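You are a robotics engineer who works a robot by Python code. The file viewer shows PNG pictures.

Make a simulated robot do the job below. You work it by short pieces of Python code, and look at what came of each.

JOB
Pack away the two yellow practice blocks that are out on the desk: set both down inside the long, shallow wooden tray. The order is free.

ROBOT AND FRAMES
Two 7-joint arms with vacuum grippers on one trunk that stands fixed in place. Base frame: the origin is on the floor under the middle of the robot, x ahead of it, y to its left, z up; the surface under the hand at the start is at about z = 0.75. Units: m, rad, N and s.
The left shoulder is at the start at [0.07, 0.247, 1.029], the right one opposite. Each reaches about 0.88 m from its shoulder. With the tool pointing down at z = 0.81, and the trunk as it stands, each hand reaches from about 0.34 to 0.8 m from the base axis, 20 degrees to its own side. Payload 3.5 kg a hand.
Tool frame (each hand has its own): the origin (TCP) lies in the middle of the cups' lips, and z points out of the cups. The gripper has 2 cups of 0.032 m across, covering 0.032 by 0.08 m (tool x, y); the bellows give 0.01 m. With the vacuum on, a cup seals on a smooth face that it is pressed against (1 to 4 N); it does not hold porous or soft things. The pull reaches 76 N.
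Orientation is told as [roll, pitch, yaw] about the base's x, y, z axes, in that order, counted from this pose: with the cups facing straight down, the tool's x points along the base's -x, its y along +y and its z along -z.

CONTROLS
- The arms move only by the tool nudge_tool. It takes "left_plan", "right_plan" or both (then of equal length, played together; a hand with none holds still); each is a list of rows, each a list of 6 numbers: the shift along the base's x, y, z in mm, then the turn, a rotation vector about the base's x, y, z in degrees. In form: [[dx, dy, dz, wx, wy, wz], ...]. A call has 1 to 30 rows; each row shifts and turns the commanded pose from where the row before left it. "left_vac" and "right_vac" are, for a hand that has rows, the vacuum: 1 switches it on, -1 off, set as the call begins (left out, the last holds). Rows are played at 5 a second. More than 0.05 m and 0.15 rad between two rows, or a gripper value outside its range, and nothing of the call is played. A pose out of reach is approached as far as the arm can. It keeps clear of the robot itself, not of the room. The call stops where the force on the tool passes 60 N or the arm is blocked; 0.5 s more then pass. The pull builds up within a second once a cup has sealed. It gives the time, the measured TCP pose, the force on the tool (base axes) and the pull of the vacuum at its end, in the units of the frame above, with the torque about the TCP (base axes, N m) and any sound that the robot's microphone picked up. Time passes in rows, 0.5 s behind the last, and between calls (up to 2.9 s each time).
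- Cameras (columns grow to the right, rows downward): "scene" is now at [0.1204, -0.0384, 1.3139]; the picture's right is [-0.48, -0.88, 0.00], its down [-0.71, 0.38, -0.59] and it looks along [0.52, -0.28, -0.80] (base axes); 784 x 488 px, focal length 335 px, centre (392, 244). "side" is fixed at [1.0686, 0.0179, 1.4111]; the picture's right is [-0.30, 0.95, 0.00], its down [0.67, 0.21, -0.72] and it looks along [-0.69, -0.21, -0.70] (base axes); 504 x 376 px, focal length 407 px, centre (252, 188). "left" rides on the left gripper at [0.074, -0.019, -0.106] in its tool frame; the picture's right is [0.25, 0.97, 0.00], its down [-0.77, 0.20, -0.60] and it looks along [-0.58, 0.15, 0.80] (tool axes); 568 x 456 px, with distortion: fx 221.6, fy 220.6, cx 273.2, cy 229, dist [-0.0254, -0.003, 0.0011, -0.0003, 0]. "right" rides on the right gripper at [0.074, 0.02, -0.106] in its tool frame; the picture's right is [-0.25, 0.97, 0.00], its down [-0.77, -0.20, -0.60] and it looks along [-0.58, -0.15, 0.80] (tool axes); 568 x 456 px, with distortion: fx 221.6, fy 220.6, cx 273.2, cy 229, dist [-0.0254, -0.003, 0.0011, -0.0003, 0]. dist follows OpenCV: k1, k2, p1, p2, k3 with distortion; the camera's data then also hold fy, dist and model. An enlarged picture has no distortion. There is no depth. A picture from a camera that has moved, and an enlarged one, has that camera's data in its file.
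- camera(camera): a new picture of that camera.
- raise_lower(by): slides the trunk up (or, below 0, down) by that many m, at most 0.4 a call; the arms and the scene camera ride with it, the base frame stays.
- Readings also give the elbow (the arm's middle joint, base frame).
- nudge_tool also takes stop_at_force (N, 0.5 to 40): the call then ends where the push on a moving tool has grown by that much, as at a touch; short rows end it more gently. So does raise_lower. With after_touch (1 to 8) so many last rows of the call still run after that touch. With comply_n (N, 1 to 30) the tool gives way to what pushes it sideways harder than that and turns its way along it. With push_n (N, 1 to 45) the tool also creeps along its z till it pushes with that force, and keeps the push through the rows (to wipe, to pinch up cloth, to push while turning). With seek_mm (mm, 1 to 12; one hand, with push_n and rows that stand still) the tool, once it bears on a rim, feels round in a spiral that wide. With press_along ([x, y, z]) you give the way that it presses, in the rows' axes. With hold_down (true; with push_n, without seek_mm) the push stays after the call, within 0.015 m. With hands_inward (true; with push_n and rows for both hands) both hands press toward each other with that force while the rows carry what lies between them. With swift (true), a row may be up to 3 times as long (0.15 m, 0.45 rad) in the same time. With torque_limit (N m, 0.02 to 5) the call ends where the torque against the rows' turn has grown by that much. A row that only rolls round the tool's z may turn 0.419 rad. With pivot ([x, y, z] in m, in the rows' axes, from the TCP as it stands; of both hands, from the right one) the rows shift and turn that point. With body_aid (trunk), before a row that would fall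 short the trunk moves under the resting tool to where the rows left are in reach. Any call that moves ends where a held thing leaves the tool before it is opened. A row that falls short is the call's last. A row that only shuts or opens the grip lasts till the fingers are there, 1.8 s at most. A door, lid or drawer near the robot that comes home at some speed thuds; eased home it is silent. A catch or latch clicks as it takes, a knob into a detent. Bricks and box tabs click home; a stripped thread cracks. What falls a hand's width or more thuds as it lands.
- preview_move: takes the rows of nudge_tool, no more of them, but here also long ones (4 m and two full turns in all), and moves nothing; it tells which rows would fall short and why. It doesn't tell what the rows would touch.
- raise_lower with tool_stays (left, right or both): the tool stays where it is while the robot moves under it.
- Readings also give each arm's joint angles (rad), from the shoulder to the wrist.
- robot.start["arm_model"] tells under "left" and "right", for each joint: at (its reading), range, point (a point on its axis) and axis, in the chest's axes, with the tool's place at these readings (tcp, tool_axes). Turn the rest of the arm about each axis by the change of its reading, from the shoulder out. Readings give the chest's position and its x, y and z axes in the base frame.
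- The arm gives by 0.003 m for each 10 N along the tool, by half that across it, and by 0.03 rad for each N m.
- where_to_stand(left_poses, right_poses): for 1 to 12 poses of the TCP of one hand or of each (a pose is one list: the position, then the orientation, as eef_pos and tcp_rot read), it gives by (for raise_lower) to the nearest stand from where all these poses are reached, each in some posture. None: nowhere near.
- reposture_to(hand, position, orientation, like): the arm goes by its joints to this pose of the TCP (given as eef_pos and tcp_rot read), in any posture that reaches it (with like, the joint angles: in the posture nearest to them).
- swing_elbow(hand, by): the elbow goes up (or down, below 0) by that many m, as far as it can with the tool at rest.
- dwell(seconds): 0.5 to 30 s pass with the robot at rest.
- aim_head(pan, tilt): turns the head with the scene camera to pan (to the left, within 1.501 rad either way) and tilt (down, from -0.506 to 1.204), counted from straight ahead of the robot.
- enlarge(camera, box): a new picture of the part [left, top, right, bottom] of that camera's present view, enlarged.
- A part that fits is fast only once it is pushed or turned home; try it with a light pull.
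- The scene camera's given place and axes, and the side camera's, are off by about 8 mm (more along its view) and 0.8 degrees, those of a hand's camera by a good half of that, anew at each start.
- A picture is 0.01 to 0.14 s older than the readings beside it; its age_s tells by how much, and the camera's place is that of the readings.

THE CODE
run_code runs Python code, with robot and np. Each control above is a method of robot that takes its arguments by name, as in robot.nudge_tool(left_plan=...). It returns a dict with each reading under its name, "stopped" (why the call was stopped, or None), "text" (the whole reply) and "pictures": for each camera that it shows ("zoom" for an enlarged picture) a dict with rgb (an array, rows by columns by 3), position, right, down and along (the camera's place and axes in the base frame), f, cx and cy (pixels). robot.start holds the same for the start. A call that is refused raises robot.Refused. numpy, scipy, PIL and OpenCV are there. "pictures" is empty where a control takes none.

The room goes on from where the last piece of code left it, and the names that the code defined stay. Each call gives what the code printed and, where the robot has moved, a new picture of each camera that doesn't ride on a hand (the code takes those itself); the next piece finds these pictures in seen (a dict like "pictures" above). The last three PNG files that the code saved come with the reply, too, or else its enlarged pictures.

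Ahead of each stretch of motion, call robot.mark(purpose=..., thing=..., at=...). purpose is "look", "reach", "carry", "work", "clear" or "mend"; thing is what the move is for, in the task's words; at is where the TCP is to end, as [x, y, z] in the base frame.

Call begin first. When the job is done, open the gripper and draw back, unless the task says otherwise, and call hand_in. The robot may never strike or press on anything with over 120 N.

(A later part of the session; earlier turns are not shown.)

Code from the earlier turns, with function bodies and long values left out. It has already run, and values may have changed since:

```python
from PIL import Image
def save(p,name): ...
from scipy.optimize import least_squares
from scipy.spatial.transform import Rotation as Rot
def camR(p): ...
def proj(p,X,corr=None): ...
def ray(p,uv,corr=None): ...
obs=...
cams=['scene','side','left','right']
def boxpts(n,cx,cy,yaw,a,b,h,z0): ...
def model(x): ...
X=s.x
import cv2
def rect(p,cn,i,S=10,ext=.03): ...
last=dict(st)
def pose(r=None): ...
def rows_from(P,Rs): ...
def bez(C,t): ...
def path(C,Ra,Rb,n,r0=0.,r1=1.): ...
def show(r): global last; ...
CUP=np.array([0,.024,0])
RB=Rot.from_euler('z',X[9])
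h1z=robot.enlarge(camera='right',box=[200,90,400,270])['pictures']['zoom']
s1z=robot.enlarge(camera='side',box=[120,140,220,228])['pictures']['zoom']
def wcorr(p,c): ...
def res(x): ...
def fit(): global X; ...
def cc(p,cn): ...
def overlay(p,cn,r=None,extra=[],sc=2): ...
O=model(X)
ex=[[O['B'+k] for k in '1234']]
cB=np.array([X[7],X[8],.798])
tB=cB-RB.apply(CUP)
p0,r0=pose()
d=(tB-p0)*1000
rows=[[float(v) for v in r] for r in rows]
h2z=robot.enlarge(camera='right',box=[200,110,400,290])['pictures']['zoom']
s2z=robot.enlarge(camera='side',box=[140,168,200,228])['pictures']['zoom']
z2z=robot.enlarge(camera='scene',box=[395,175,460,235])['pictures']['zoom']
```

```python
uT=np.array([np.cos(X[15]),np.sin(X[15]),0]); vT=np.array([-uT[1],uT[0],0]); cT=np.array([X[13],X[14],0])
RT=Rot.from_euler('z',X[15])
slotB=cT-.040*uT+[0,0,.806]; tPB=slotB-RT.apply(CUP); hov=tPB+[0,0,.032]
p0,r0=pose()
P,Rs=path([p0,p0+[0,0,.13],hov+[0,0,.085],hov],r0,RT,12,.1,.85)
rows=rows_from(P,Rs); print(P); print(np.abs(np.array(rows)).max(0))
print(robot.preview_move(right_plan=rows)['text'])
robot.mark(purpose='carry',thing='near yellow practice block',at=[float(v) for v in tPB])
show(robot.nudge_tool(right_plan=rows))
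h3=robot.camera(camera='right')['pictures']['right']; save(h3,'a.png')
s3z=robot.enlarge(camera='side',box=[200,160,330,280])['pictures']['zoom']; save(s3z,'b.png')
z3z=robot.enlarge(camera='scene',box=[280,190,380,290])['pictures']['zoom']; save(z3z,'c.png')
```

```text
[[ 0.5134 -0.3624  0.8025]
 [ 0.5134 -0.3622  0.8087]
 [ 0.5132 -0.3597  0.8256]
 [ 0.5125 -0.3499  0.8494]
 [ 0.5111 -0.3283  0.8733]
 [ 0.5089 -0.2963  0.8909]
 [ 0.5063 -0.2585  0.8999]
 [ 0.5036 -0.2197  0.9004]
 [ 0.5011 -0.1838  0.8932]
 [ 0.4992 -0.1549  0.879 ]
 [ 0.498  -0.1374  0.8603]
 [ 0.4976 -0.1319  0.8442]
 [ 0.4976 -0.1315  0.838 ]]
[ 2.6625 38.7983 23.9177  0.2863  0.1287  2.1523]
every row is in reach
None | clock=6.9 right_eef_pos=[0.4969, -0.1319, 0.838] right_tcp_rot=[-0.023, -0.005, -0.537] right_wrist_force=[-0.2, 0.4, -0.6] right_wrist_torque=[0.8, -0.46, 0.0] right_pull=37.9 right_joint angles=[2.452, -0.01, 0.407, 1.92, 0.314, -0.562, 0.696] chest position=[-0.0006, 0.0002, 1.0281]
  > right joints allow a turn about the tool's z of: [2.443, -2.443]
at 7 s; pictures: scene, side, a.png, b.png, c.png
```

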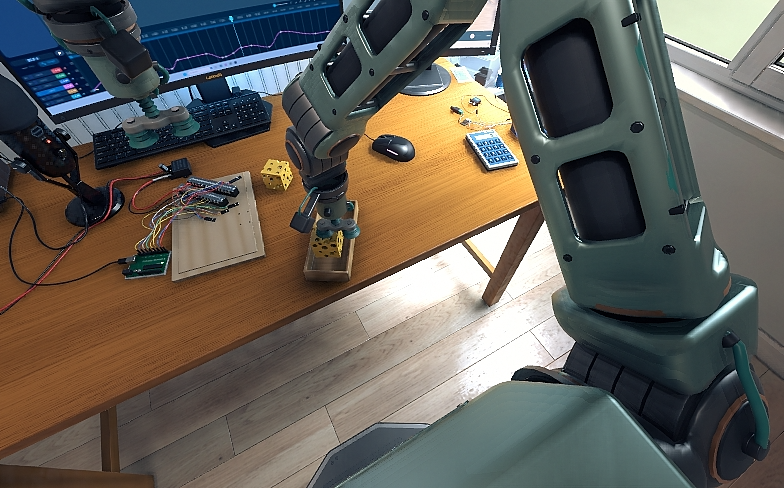

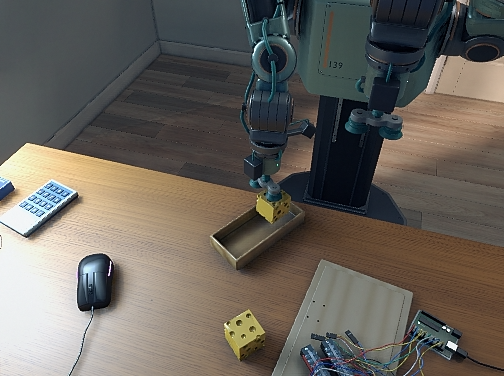

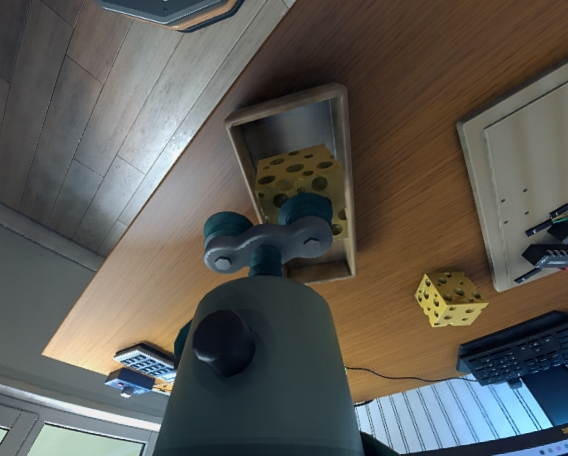

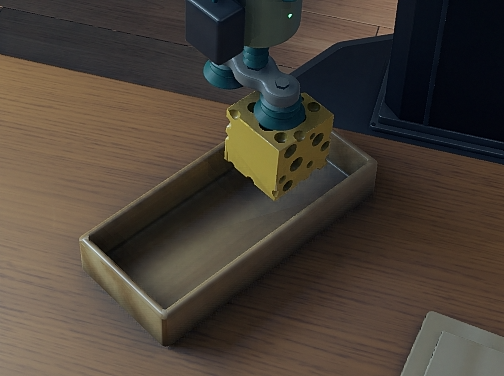

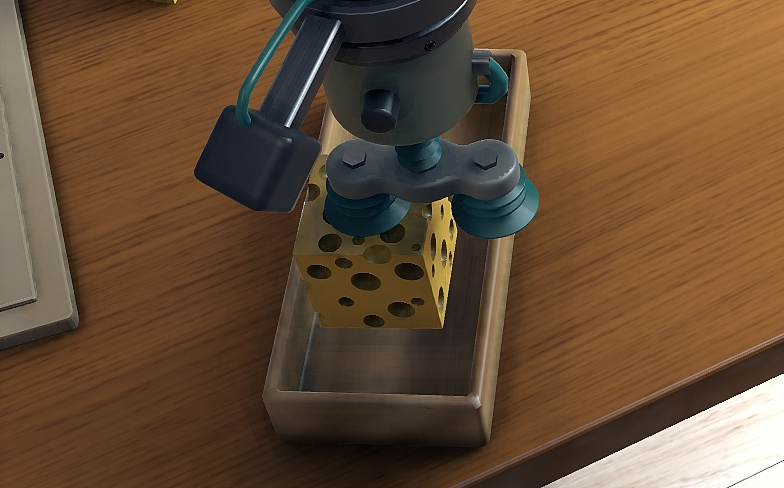

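```python
def fitcube(ob,c0,yaw0):
    def f(x):
        Rr=Rot.from_euler('xyz',x[3:]); o=boxpts('',0,0,0,.048,.048,.048,-.024); r=[]
        for cn,p,d in ob:
            for k,uv in d.items(): r+=list(proj(p,x[:3]+Rr.apply(o[k]),cc(p,cn))-uv)
        return r
    s=least_squares(f,np.r_[c0,0,0,yaw0]); c=s.x[:3]
    print('centre',c,'rpy deg',np.degrees(s.x[3:]),'rms',np.sqrt(np.mean(s.fun**2)),'tray coords',(c-cT)@uT,(c-cT)@vT)
    return s.x
fitcube([('scene',z3z,{'3b':(444,328),'4b':(321,326),'3':(424,256),'4':(294,254)}),('side',s3z,{'1':(279,150),'2':(226,111),'4':(333,115),'1b':(275,200)})],[.51,-.11,.81],-.53)
h3A=robot.enlarge(camera='right',box=[400,255,505,340])['pictures']['zoom']; save(h3A,'a.png')
h3T=robot.enlarge(camera='right',box=[180,70,410,295])['pictures']['zoom']; save(h3T,'b.png')
```

```text
centre [ 0.5105 -0.1113  0.8079] rpy deg [ -1.1849  -0.6206 -30.0009] rms 0.807011651576146 tray coords -0.03918319387959507 6.040052754975059e-06
at 7 s; pictures: a.png, b.png
```

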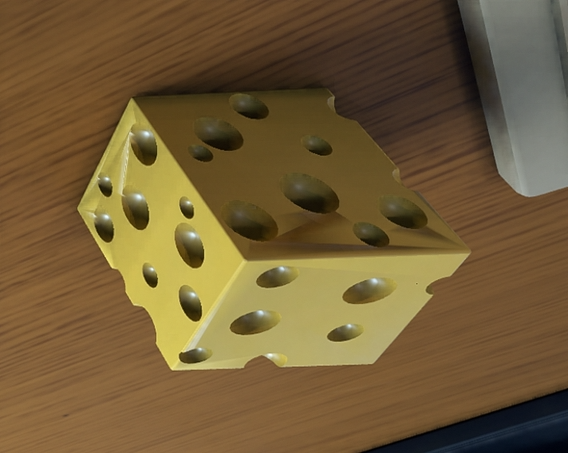

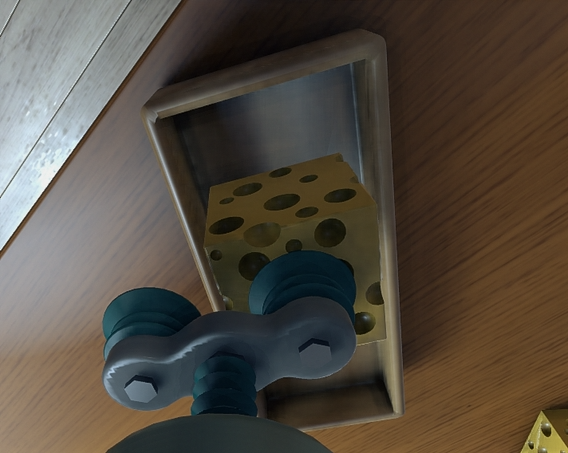

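```python
p0,r0=pose(); w=np.degrees((RT*r0.inv()).as_rotvec())
rows=[[0,0,-5,*(w/4)]]*4+[[0,0,-4,0,0,0]]*2+[[0,0,-2,0,0,0]]*7
rows=[[float(v) for v in r] for r in rows]
robot.mark(purpose='carry',thing='near yellow practice block',at=[float(v) for v in tPB])
show(robot.nudge_tool(right_plan=rows,stop_at_force=3))
s4z=robot.enlarge(camera='side',box=[200,160,330,280])['pictures']['zoom']; save(s4z,'b.png')
z4z=robot.enlarge(camera='scene',box=[280,190,380,290])['pictures']['zoom']; save(z4z,'c.png')
```

```text
stopped in row 10 (right hand): the force on the tool changed by as much as was asked; the commanded pose now lies on the row's line, as far along as the tool got | clock=9.4 right_eef_pos=[0.4995, -0.1314, 0.8067] right_tcp_rot=[-0.013, 0.002, -0.539] right_wrist_force=[0.6, -0.4, 0.2] right_wrist_torque=[0.77, -0.49, 0.0] right_pull=37.6 right_joint angles=[2.381, -0.016, 0.394, 1.915, 0.304, -0.494, 0.698] chest position=[-0.0006, 0.0002, 1.028]
  > right joints allow a turn about the tool's z of: [2.443, -2.443]
  > stopped in row 10 (right hand): the force on the tool changed by as much as was asked; the commanded pose now lies on the row's line, as far along as the tool got
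at 9 s; pictures: scene, side, b.png, c.png
```

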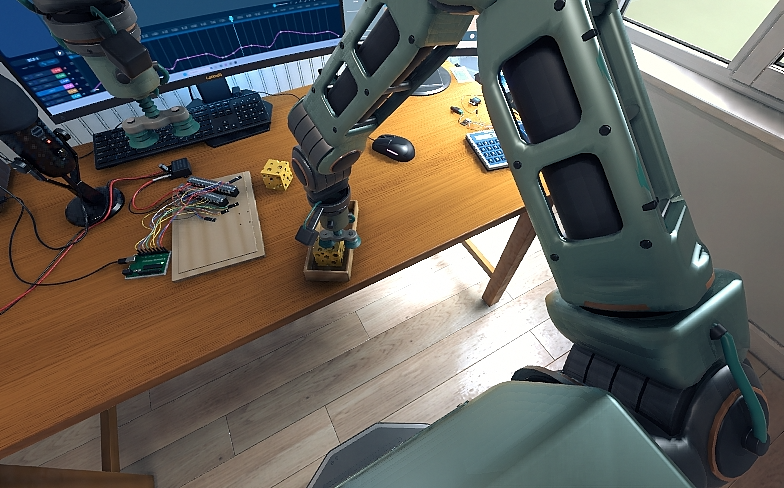

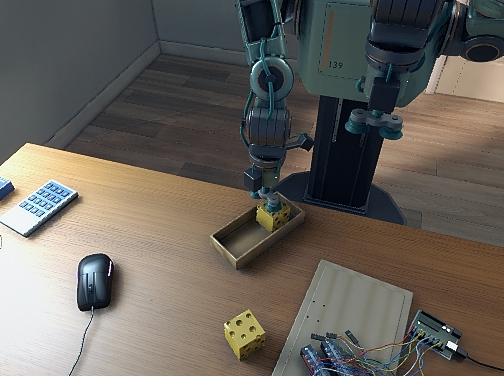

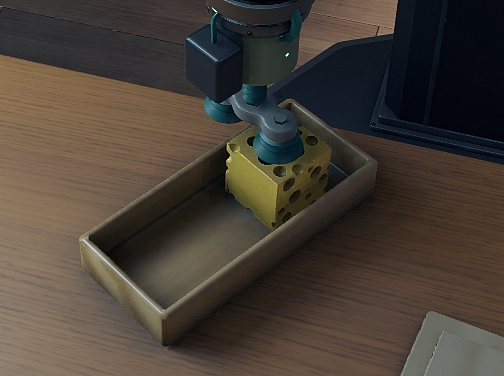

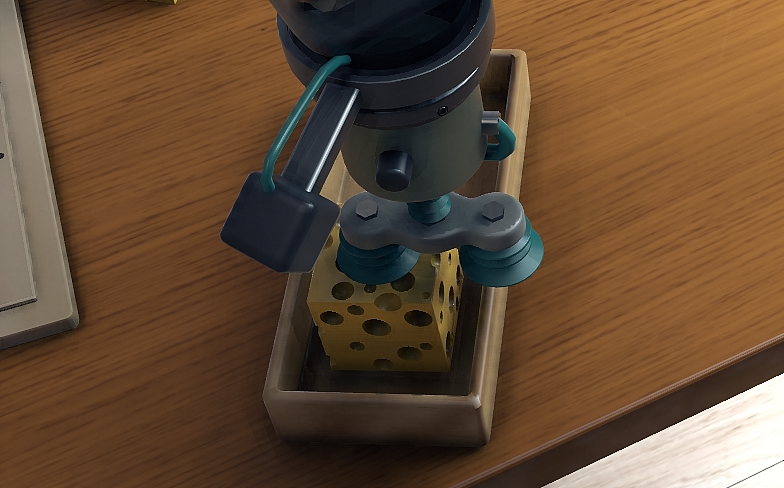

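```python
obs.append(('right',h3A,{'A3':(245,260),'A4':(471,252),'A1':(374,365),'A2':(171,370),'A3b':(134,96),'A2b':(77,208),'A4b':(330,89)}))
fit()
p0,r0=pose()
cA=np.array([X[1],X[2],.800]); sh=np.array([.0698,-.2466,0])
rad=cA-sh; rad[2]=0; print(np.linalg.norm(rad)); rad/=np.linalg.norm(rad); az=np.arctan2(rad[1],rad[0]); print(np.degrees(az))
def RA_(lean,dy=0): return Rot.from_euler('z',az-np.pi/2+dy)*Rot.from_euler('x',np.radians(lean))
for lean in (0,2,3,4,5,6):
  for dz in (0,.03):
    Rr=RA_(lean); t=cA-.002*rad-Rr.apply(CUP)+[0,0,dz]
    mid=(p0+t)/2+[0,0,.06]
    rows=[list(np.r_[(mid-p0)*1000,np.degrees((Rr*r0.inv()).as_rotvec())]),list(np.r_[(t-mid)*1000,0,0,0])]
    print(lean,dz,t,Rr.apply([0,0,-1]),robot.preview_move(right_plan=[[float(v) for v in r] for r in rows])['text'][:130])
```

```text
18.979567486790664 170 z0 0.7480593977975968 0.002112462029569911
A [ 0.7731 -0.0866 -0.7004  0.0477  0.0478  0.0475] -40.13025446209471 [0.001  0.0013 0.0044]
B [ 0.5204 -0.3395 -0.3072  0.0478  0.0476  0.0481] -17.601906299452175 [0.0013 0.0014 0.0046]
T [ 0.5426 -0.1321 -0.5339  0.1869  0.0831  0.031 ] -30.591711540904495 [0.0013 0.0013 0.006 ]
0.7212367103470575
12.819175502575034
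0 0 [ 0.7477 -0.0923  0.8   ] [ 0.  0. -1.] every row is in reach
0 0.03 [ 0.7477 -0.0923  0.83  ] [ 0.  0. -1.] every row is in reach
2 0 [ 0.7477 -0.0923  0.7992] [ 0.034   0.0077 -0.9994] every row is in reach
2 0.03 [ 0.7477 -0.0923  0.8292] [ 0.034   0.0077 -0.9994] every row is in reach
3 0 [ 0.7477 -0.0923  0.7987] [ 0.051   0.0116 -0.9986] every row is in reach
3 0.03 [ 0.7477 -0.0923  0.8287] [ 0.051   0.0116 -0.9986] every row is in reach
4 0 [ 0.7478 -0.0923  0.7983] [ 0.068   0.0155 -0.9976] every row is in reach
4 0.03 [ 0.7478 -0.0923  0.8283] [ 0.068   0.0155 -0.9976] every row is in reach
5 0 [ 0.7478 -0.0923  0.7979] [ 0.085   0.0193 -0.9962] every row is in reach
5 0.03 [ 0.7478 -0.0923  0.8279] [ 0.085   0.0193 -0.9962] every row is in reach
6 0 [ 0.7478 -0.0923  0.7975] [ 0.1019  0.0232 -0.9945] every row is in reach
6 0.03 [ 0.7478 -0.0923  0.8275] [ 0.1019  0.0232 -0.9945] every row is in reach
at 9 s; pictures: scene, side
```

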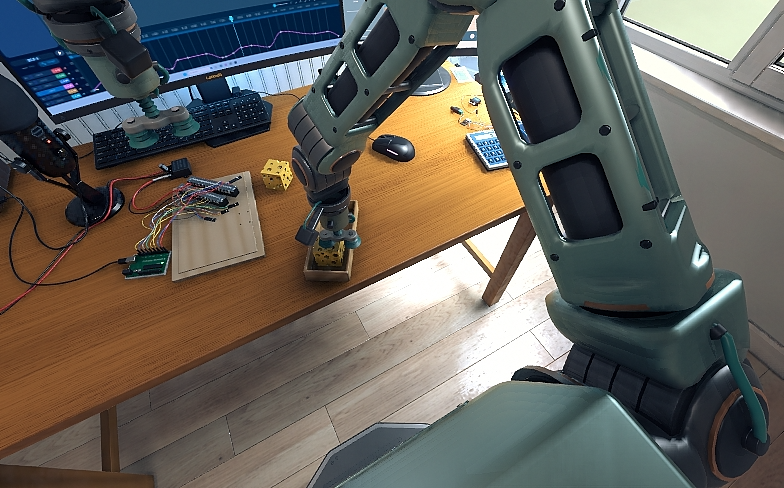

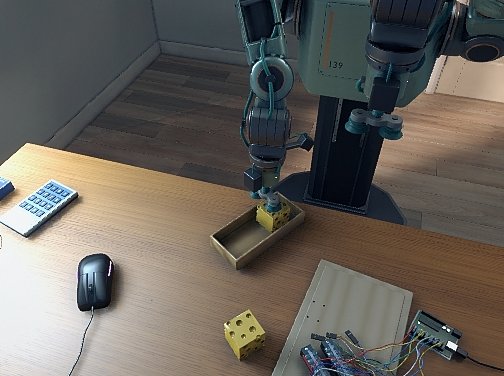

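```python
axl=np.cross(rad,[0,0,1.])
RA=Rot.from_rotvec(axl*np.radians(3))*Rot.from_euler('z',np.radians(-62))
print(RA.apply([0,0,-1]))
tA=cA-.002*rad-RA.apply(CUP); hov=tA+[0,0,.028]
p0,r0=pose()
robot.mark(purpose='clear',thing='near yellow practice block',at=[float(v) for v in p0])
show(robot.nudge_tool(right_plan=[[0,0,0,0,0,0]]*2,right_vac=-1))
if last['right_pull']<2:
    p0,r0=pose()
    P,Rs=path([p0,p0+[0,0,.11],hov+[-.02,0,.07],hov],r0,RA,12,.15,.85)
    rows=rows_from(P,Rs); print(P); print(np.abs(np.array(rows)).max(0))
    pv=robot.preview_move(right_plan=rows)['text']; print(pv)
    if 'every row' in pv:
        robot.mark(purpose='reach',thing='far yellow practice block',at=[float(v) for v in tA])
        show(robot.nudge_tool(right_plan=rows))
        h5=robot.camera(camera='right')['pictures']['right']; save(h5,'a.png')
        h5z=robot.enlarge(camera='right',box=[200,100,400,280])['pictures']['zoom']; save(h5z,'b.png')
        s5z=robot.enlarge(camera='side',box=[185,260,305,370])['pictures']['zoom']; save(s5z,'c.png')
```

```text
[ 0.051   0.0116 -0.9986]
None | clock=10.5 right_eef_pos=[0.4978, -0.1318, 0.8055] right_tcp_rot=[-0.013, 0.002, -0.538] right_wrist_force=[1.2, -0.5, 0.3] right_wrist_torque=[-0.02, -0.05, 0.01] right_pull=0.0 right_joint angles=[2.382, -0.014, 0.394, 1.92, 0.302, -0.49, 0.696] chest position=[-0.0005, 0.0002, 1.0281]
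  > right joints allow a turn about the tool's z of: [2.443, -2.443]
[[ 0.4978 -0.1318  0.8055]
 [ 0.4981 -0.1318  0.8117]
 [ 0.5016 -0.1313  0.8283]
 [ 0.515  -0.1293  0.85  ]
 [ 0.541  -0.1256  0.8685]
 [ 0.5755 -0.1207  0.8797]
 [ 0.6137 -0.1154  0.8836]
 [ 0.6521 -0.1101  0.8813]
 [ 0.6876 -0.1054  0.8736]
 [ 0.7172 -0.1016  0.8614]
 [ 0.7379 -0.0992  0.8463]
 [ 0.7478 -0.0984  0.8326]
 [ 0.75   -0.0983  0.8268]]
[38.3806  5.3384 21.7272  0.3295  0.5778  5.4595]
every row is in reach
None | clock=13.4 right_eef_pos=[0.7489, -0.0977, 0.8268] right_tcp_rot=[0.049, -0.01, -1.08] right_wrist_force=[-0.3, 0.2, -0.2] right_wrist_torque=[-0.02, -0.01, -0.01] right_pull=0.0 right_joint angles=[1.761, -0.229, 0.147, 0.421, 0.342, -1.269, 0.998] chest position=[-0.0006, 0.0002, 1.0281]
  > right joints allow a turn about the tool's z of: [2.094, -4.712]
at 13 s; pictures: scene, side, a.png, b.png, c.png
```

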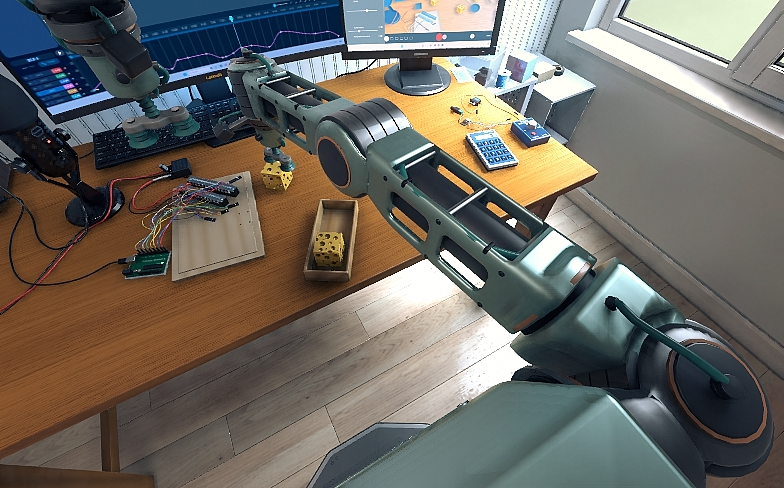

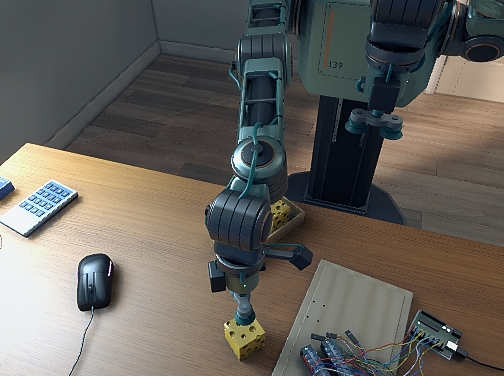

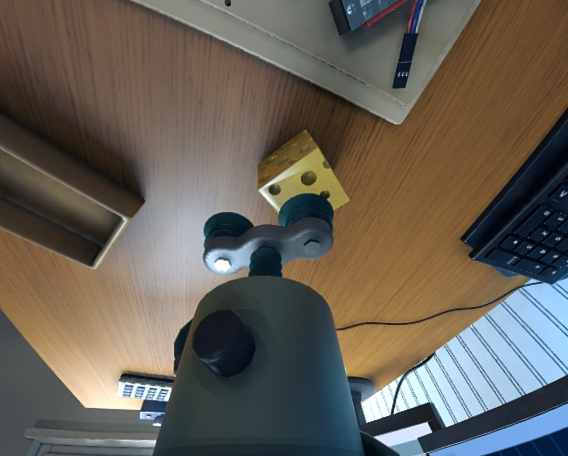

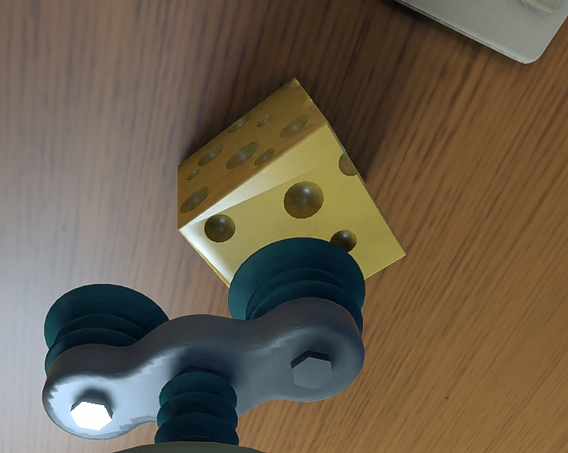

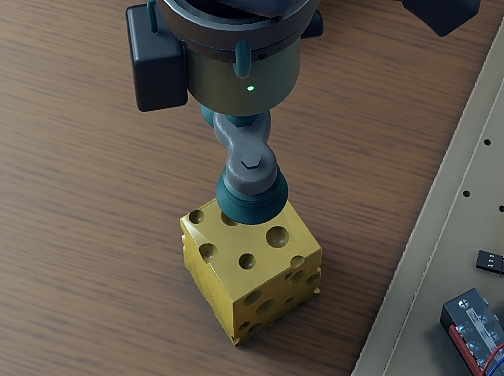

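```python
obs.append(('right',h5z,{'A3':(178,229),'A4':(327,122),'A1':(406,255),'A3b':(179,167),'A4b':(295,77)}))
fit()
O=model(X); t,Rr=pose(); cup=t+Rr.apply(CUP); print('cup',cup,'block',X[1:3])
a=np.linspace(0,2*np.pi,40); ring=np.c_[cup[0]+.016*np.cos(a),cup[1]+.016*np.sin(a),0*a+O['A1'][2]]
ex=[[O['A'+k] for k in '1234'],ring]
Image.fromarray(overlay(h5z,'right',extra=ex)).save('a.png'); Image.fromarray(overlay(s5z,'side',extra=ex)).save('b.png')
```

```text
20.624207157303164 180 z0 0.7480625523784031 0.0019765432579160486
A [ 0.7735 -0.0874 -0.6997  0.0478  0.0479  0.0476] -40.09215996271553 [0.0009 0.0007 0.0039]
B [ 0.5207 -0.3405 -0.3062  0.0479  0.0477  0.0482] -17.54312684607057 [0.0008 0.0008 0.0043]
T [ 0.5429 -0.133  -0.5337  0.1871  0.0832  0.031 ] -30.579767573803494 [0.0011 0.001  0.0058]
cup [ 0.77   -0.0864  0.828 ] block [ 0.7735 -0.0874]
at 13 s; pictures: a.png, b.png
```

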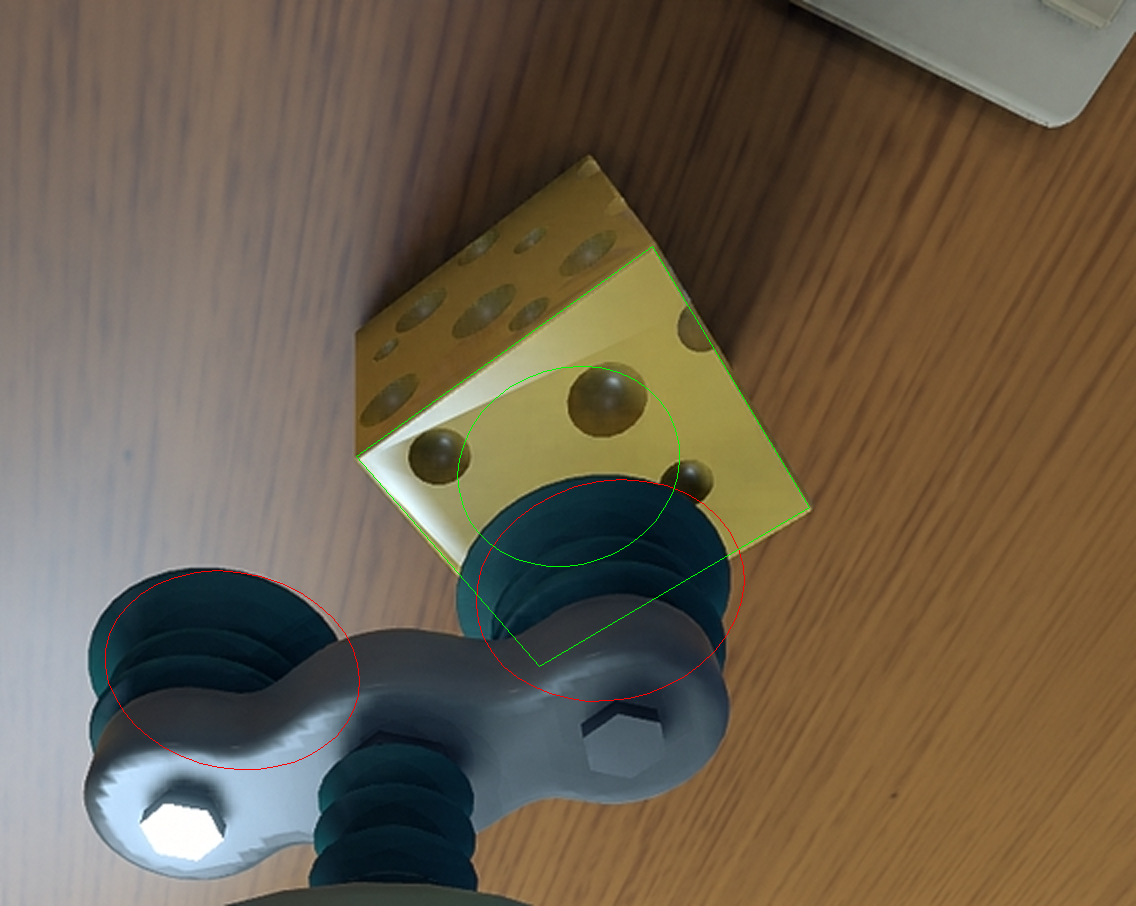

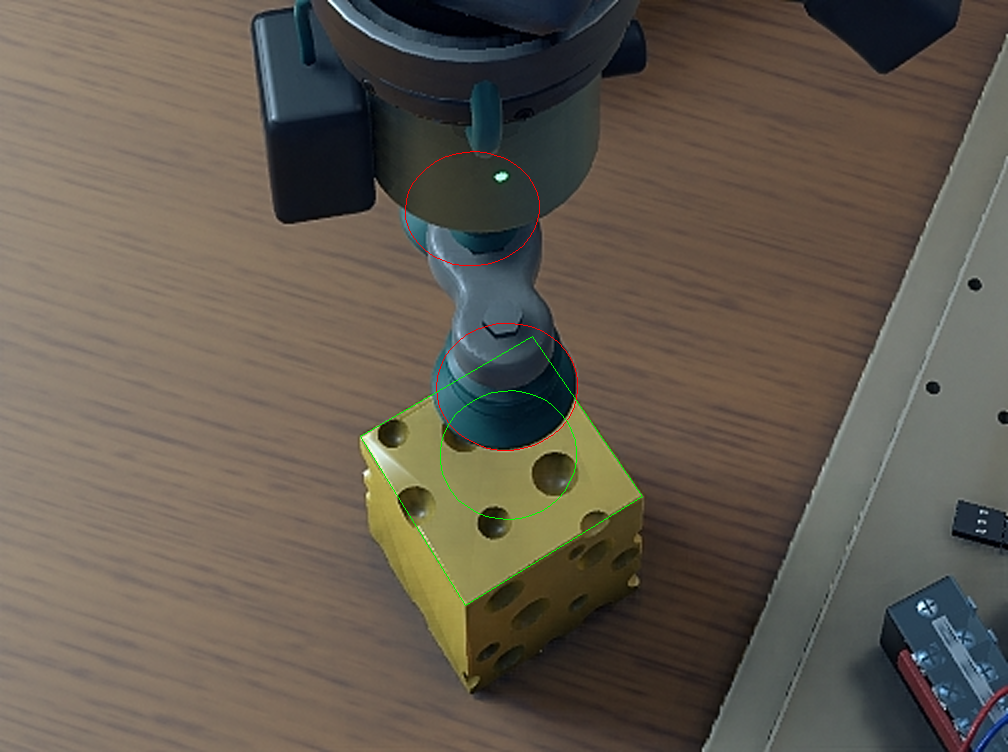

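```python
rows=[[.8,-.1,-5,0,0,0]]*4+[[0,0,-2.5,0,0,0]]*6
print(robot.preview_move(right_plan=rows)['text'])
p0,r0=pose()
robot.mark(purpose='reach',thing='far yellow practice block',at=[float(p0[0]+.003),float(p0[1]),.799])
show(robot.nudge_tool(right_plan=rows,right_vac=1,stop_at_force=3))
h6z=robot.enlarge(camera='right',box=[200,100,400,280])['pictures']['zoom']; save(h6z,'a.png')
s6z=robot.enlarge(camera='side',box=[210,300,280,370])['pictures']['zoom']; save(s6z,'b.png')
z6z=robot.enlarge(camera='scene',box=[245,145,310,205])['pictures']['zoom']; save(z6z,'c.png')
```

```text
every row is in reach
stopped in row 9 (right hand): the force on the tool changed by as much as was asked; the commanded pose now lies on the row's line, as far along as the tool got | clock=15.6 right_eef_pos=[0.7568, -0.0963, 0.7992] right_tcp_rot=[0.077, -0.01, -1.08] right_wrist_force=[0.2, 0.6, -0.1] right_wrist_torque=[0.41, -0.76, -0.03] right_pull=37.9 right_joint angles=[1.672, -0.227, 0.12, 0.319, 0.288, -1.26, 1.035] chest position=[-0.0007, 0.0002, 1.028]
  > right joints allow a turn about the tool's z of: [1.92, -4.538]
  > stopped in row 9 (right hand): the force on the tool changed by as much as was asked; the commanded pose now lies on the row's line, as far along as the tool got
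at 16 s; pictures: scene, side, a.png, b.png, c.png
```

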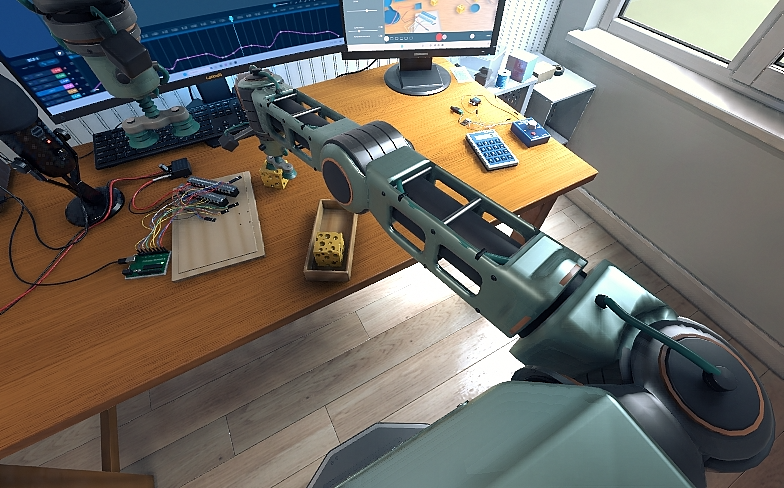

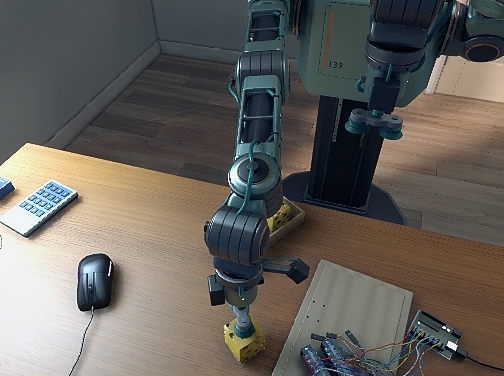

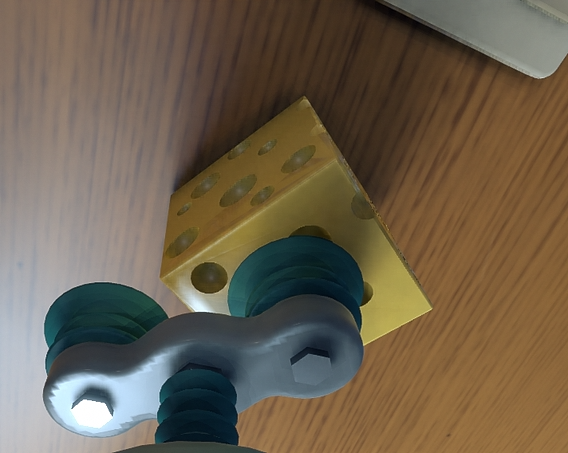

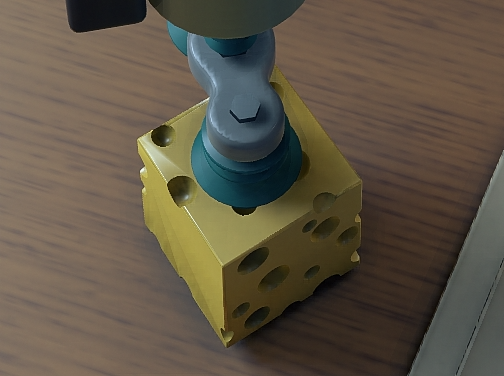

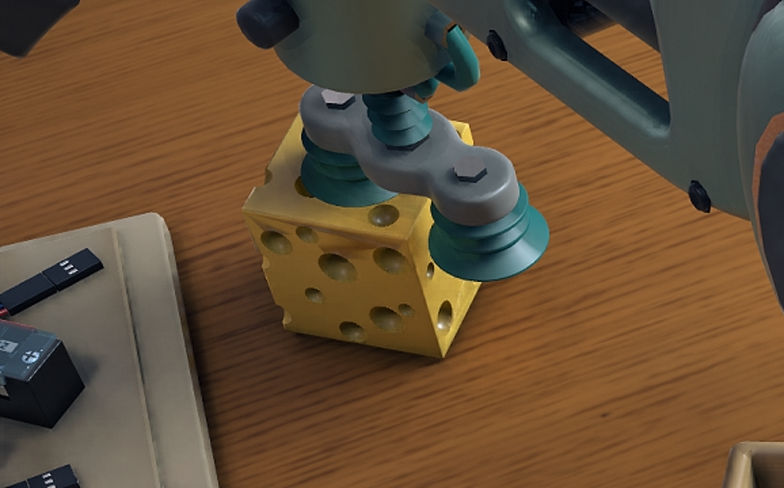

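```python
uT=np.array([np.cos(X[15]),np.sin(X[15]),0]); vT=np.array([-uT[1],uT[0],0]); cT=np.array([X[13],X[14],0]); RT=Rot.from_euler('z',X[15])
xa=fitcube([('scene',z6z,{'4':(243,210),'3':(406,239),'3b':(443,358),'2':(468,122)}),('side',s6z,{'1':(222,265),'2':(137,139),'4':(363,180),'1b':(227,348)}),('right',h6z,{'3':(161,276),'4':(337,157),'1':(432,308),'3b':(171,193),'4b':(305,95)})],[.775,-.087,.775],-.7)
p0,r0=pose()
relp=r0.inv().apply(xa[:3]-p0); relR=r0.inv()*Rot.from_euler('xyz',xa[3:])
print(relp,relR.as_euler('xyz',degrees=True))
RP=RT*relR.inv(); print(RP.as_euler('xyz',degrees=True))
slotA=cT+.040*uT+[0,0,.778]
tPA=slotA-RP.apply(relp); print(tPA)
hov=tPA+[0,0,.034]
# the wrist's 0.028 rad deflection under the one-cup pull relaxes by itself, so it is left out of the commanded turn
r0c=r0*Rot.from_euler('x',-.025)
P,Rs=path([p0,p0+[-.01,0,.11],hov+[0,0,.07],hov],r0c,RP,11,.1,.85)
rows=rows_from(P,Rs); print(P); print(np.abs(np.array(rows)).max(0))
print(robot.preview_move(right_plan=rows)['text'])
```

```text
centre [ 0.7794 -0.0857  0.7753] rpy deg [  3.8452  -2.2219 -39.3191] rms 1.5634386233464774 tray coords 0.17955110094093138 0.16104363017943646
[ 0.001   0.023  -0.0257] [-0.0087  0.0021 22.6129]
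[  0.0088   0.0014 -53.1927]
[ 0.5583 -0.1663  0.8037]
[[ 0.7568 -0.0963  0.7992]
 [ 0.756  -0.0964  0.8056]
 [ 0.7515 -0.0975  0.8226]
 [ 0.7386 -0.1015  0.8451]
 [ 0.7151 -0.1095  0.8659]
 [ 0.6836 -0.1206  0.8801]
 [ 0.6488 -0.1331  0.8864]
 [ 0.6147 -0.1455  0.8847]
 [ 0.5855 -0.1562  0.8755]
 [ 0.5658 -0.1635  0.8599]
 [ 0.5588 -0.1661  0.8441]
 [ 0.5583 -0.1663  0.8377]]
[34.8119 12.5247 22.524   0.2001  0.5074  1.5616]
every row is in reach
at 16 s; pictures: scene, side
```

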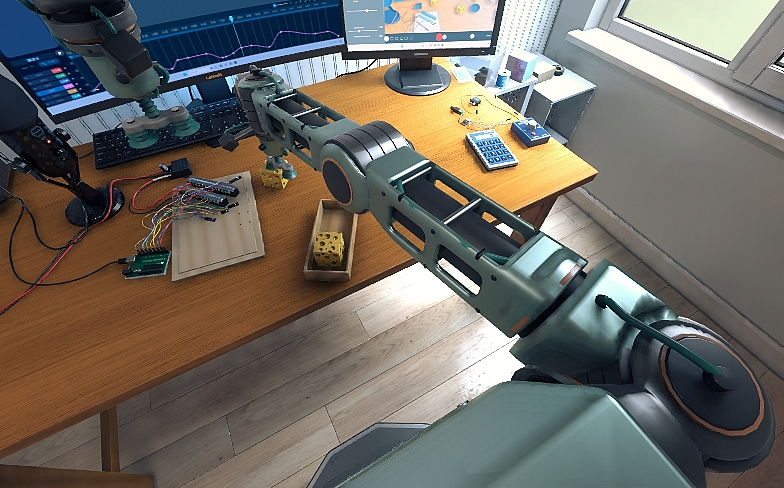

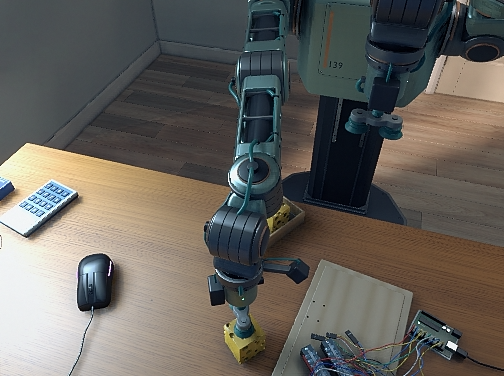

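```python
robot.mark(purpose='carry',thing='far yellow practice block',at=[float(v) for v in tPA])
show(robot.nudge_tool(right_plan=rows))
t,Rr=pose(); c=t+Rr.apply(relp); print('block',c,(c-cT)@uT,(c-cT)@vT,(Rr*relR).as_euler('xyz',degrees=True))
h7=robot.enlarge(camera='right',box=[160,40,420,300])['pictures']['zoom']; save(h7,'a.png')
s7z=robot.enlarge(camera='side',box=[200,160,330,280])['pictures']['zoom']; save(s7z,'b.png')
z7z=robot.enlarge(camera='scene',box=[280,180,380,290])['pictures']['zoom']; save(z7z,'c.png')
```

```text
None | clock=18.3 right_eef_pos=[0.553, -0.1667, 0.8392] right_tcp_rot=[0.011, 0.0, -0.926] right_wrist_force=[0.2, 0.0, -1.3] right_wrist_torque=[0.54, -0.71, 0.02] right_pull=37.7 right_joint angles=[2.356, 0.112, 0.421, 1.751, 0.452, -0.613, 0.885] chest position=[-0.0006, 0.0004, 1.0281]
  > right joints allow a turn about the tool's z of: [2.443, -3.316]
block [ 0.5722 -0.1535  0.8137] 0.035732477829449084 -0.0027518010273138585 [  0.5731  -0.2402 -30.4442]
at 18 s; pictures: scene, side, a.png, b.png, c.png
```

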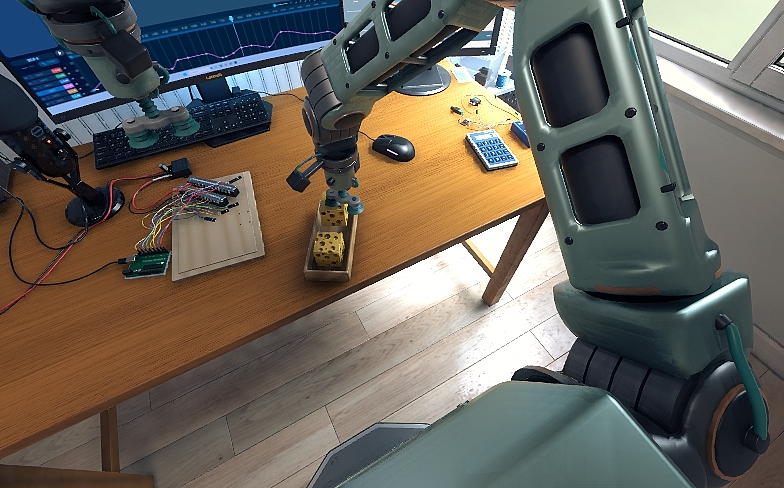

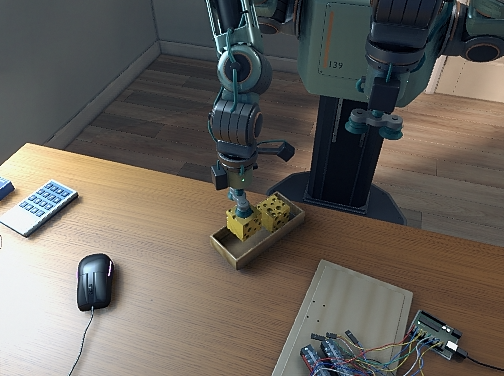

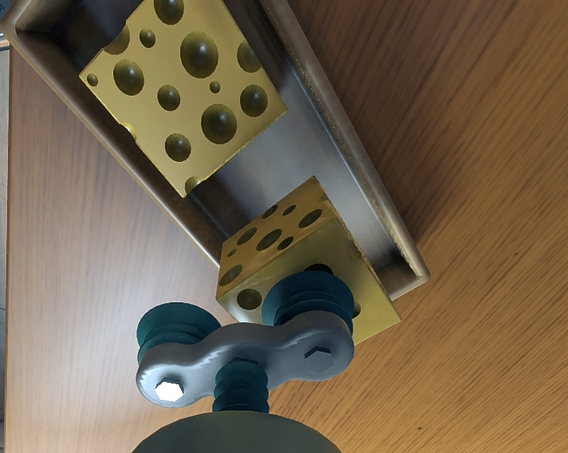

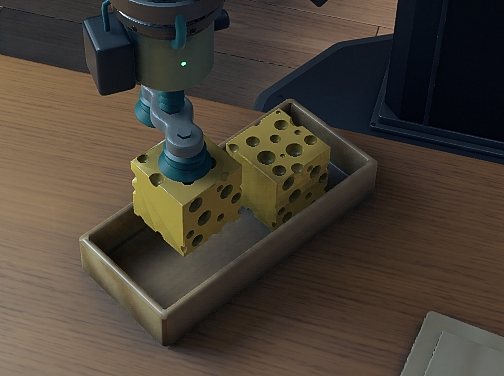

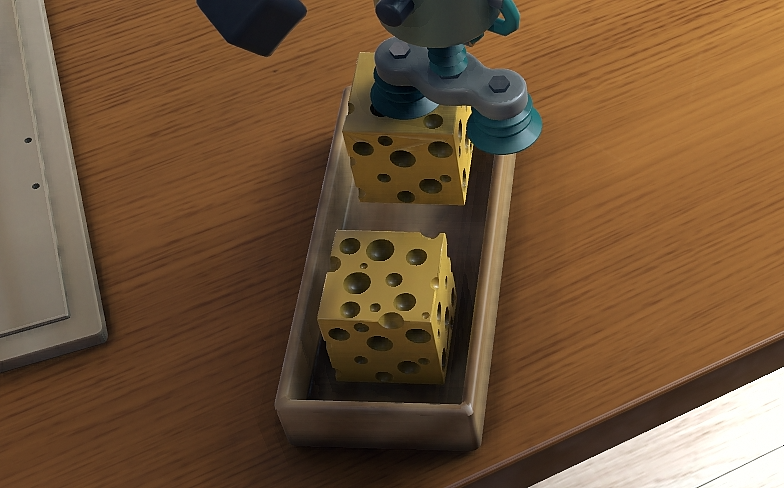

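```python
rows=[[.7,.1,-5,0,0,0]]*4+[[0,0,-4,0,0,0]]*2+[[0,0,-2,0,0,0]]*7
robot.mark(purpose='carry',thing='far yellow practice block',at=[float(v) for v in tPA])
show(robot.nudge_tool(right_plan=rows,stop_at_force=3))
t,Rr=pose(); c=t+Rr.apply(relp); print('block',c,(c-cT)@uT,(c-cT)@vT,(Rr*relR).as_euler('xyz',degrees=True))
save(robot.enlarge(camera='side',box=[200,160,330,280])['pictures']['zoom'],'b.png')
save(robot.enlarge(camera='scene',box=[280,180,380,290])['pictures']['zoom'],'c.png')
```

```text
stopped in row 11 (right hand): the force on the tool changed by as much as was asked; the commanded pose now lies on the row's line, as far along as the tool got | clock=21.0 right_eef_pos=[0.5584, -0.1661, 0.8054] right_tcp_rot=[0.003, -0.005, -0.926] right_wrist_force=[0.3, 0.1, 0.8] right_wrist_torque=[0.56, -0.72, -0.02] right_pull=38.0 right_joint angles=[2.278, 0.093, 0.41, 1.723, 0.443, -0.562, 0.888] chest position=[-0.0008, 0.0002, 1.028]
  > right joints allow a turn about the tool's z of: [2.443, -3.316]
  > stopped in row 11 (right hand): the force on the tool changed by as much as was asked; the commanded pose now lies on the row's line, as far along as the tool got
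block [ 0.5776 -0.1531  0.7797] 0.04011655523760138 0.0002739166000257308 [  0.0398  -0.3284 -30.4427]
at 21 s; pictures: scene, side, b.png, c.png
```

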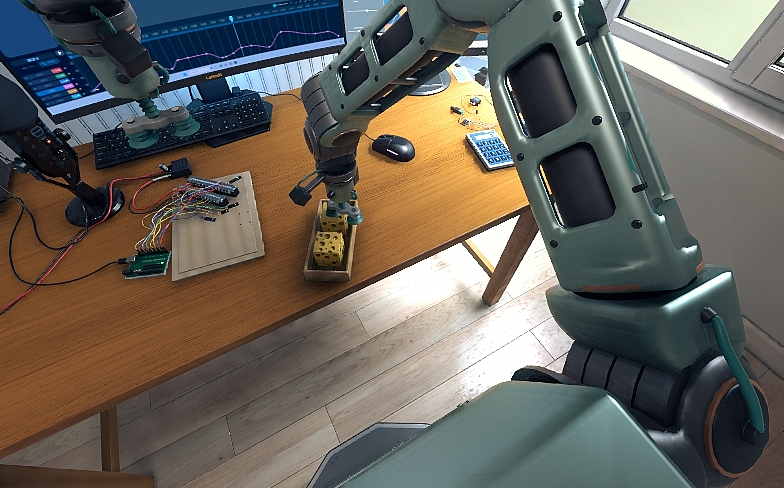

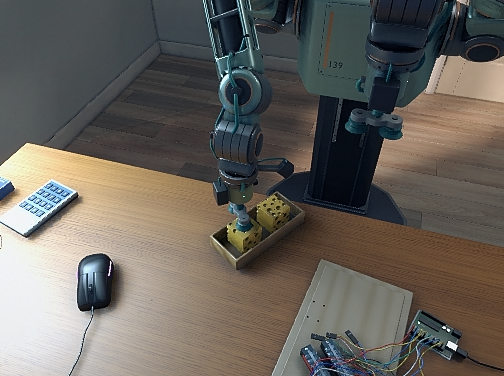

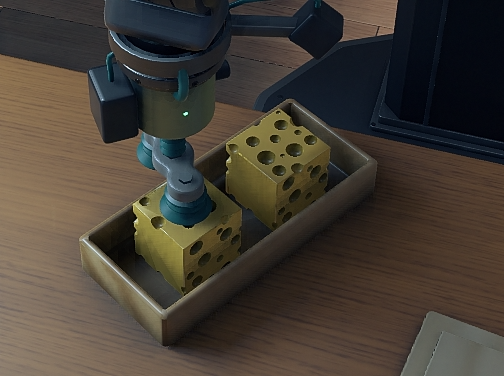

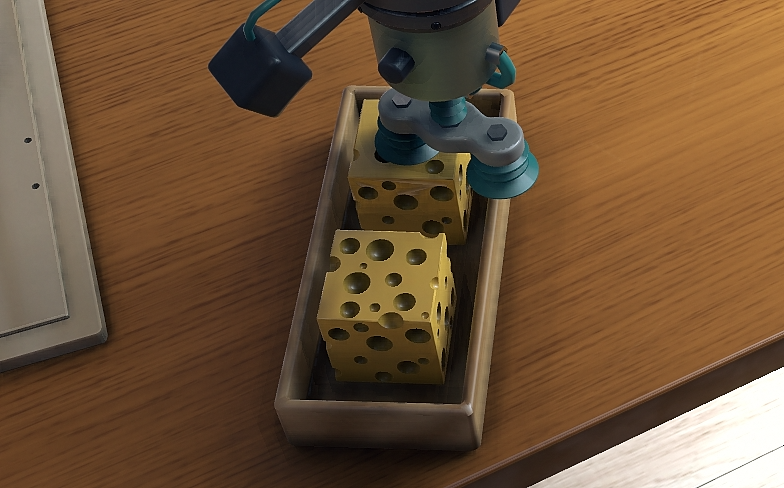

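```python
p0,r0=pose(); end=p0+[-.03,-.08,.16]
robot.mark(purpose='clear',thing='far yellow practice block',at=[float(v) for v in end])
show(robot.nudge_tool(right_plan=[[0,0,0,0,0,0]]*2,right_vac=-1))
if last['right_pull']<2:
    p0,r0=pose()
    P,Rs=path([p0,p0+[0,0,.11],end],r0,r0,8)
    rows=rows_from(P,Rs)
    pv=robot.preview_move(right_plan=rows)['text']; print(pv)
    if 'every row' in pv: show(robot.nudge_tool(right_plan=rows))
save(robot.enlarge(camera='side',box=[200,160,330,280])['pictures']['zoom'],'b.png')
save(robot.enlarge(camera='scene',box=[280,180,380,290])['pictures']['zoom'],'c.png')
```

```text
None | clock=21.9 right_eef_pos=[0.5582, -0.1666, 0.8052] right_tcp_rot=[0.0, 0.001, -0.927] right_wrist_force=[-0.6, -0.1, 1.2] right_wrist_torque=[0.02, -0.03, 0.01] right_pull=0.1 right_joint angles=[2.276, 0.094, 0.41, 1.721, 0.442, -0.567, 0.887] chest position=[-0.0005, -0.0001, 1.0281]
  > right joints allow a turn about the tool's z of: [2.443, -3.316]
every row is in reach
None | clock=23.9 right_eef_pos=[0.5277, -0.2469, 0.967] right_tcp_rot=[0.002, 0.001, -0.927] right_wrist_force=[0.3, 0.4, 0.5] right_wrist_torque=[-0.01, 0.0, -0.01] right_pull=0.1 right_joint angles=[2.669, 0.215, 0.3, 1.798, 0.508, -0.864, 0.707] chest position=[-0.0007, 0.0, 1.0281]
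  > right joints allow a turn about the tool's z of: [2.618, -4.189]
at 24 s; pictures: scene, side, b.png, c.png
```

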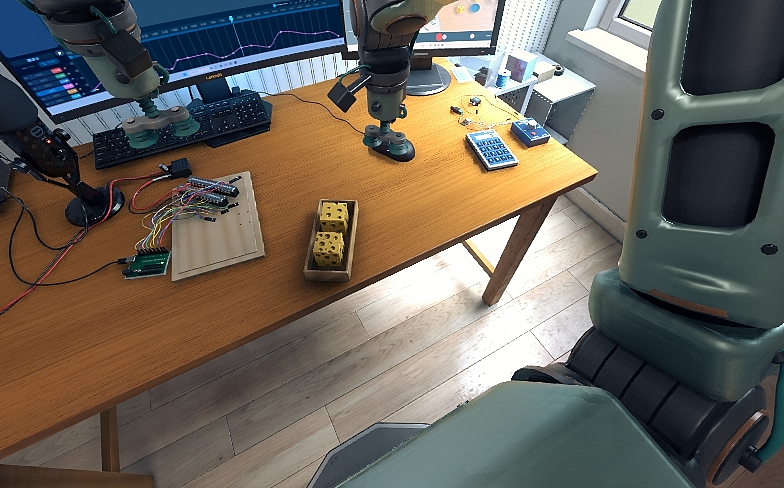

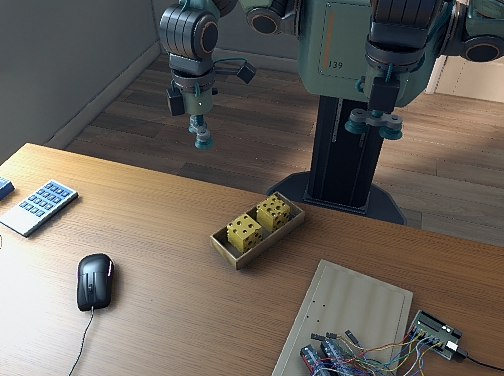

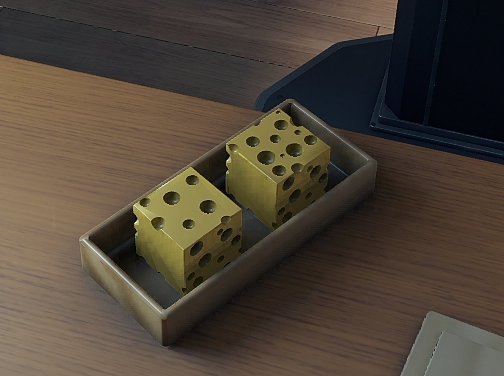

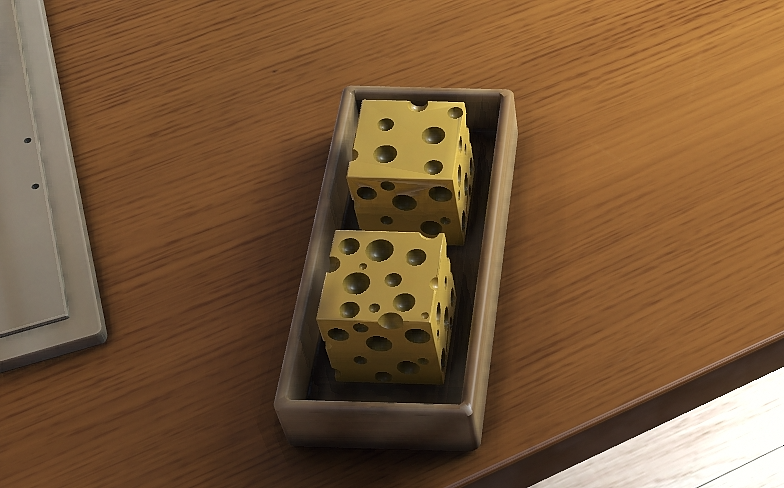

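Request:
hand_in()

```text
Handed in.
```

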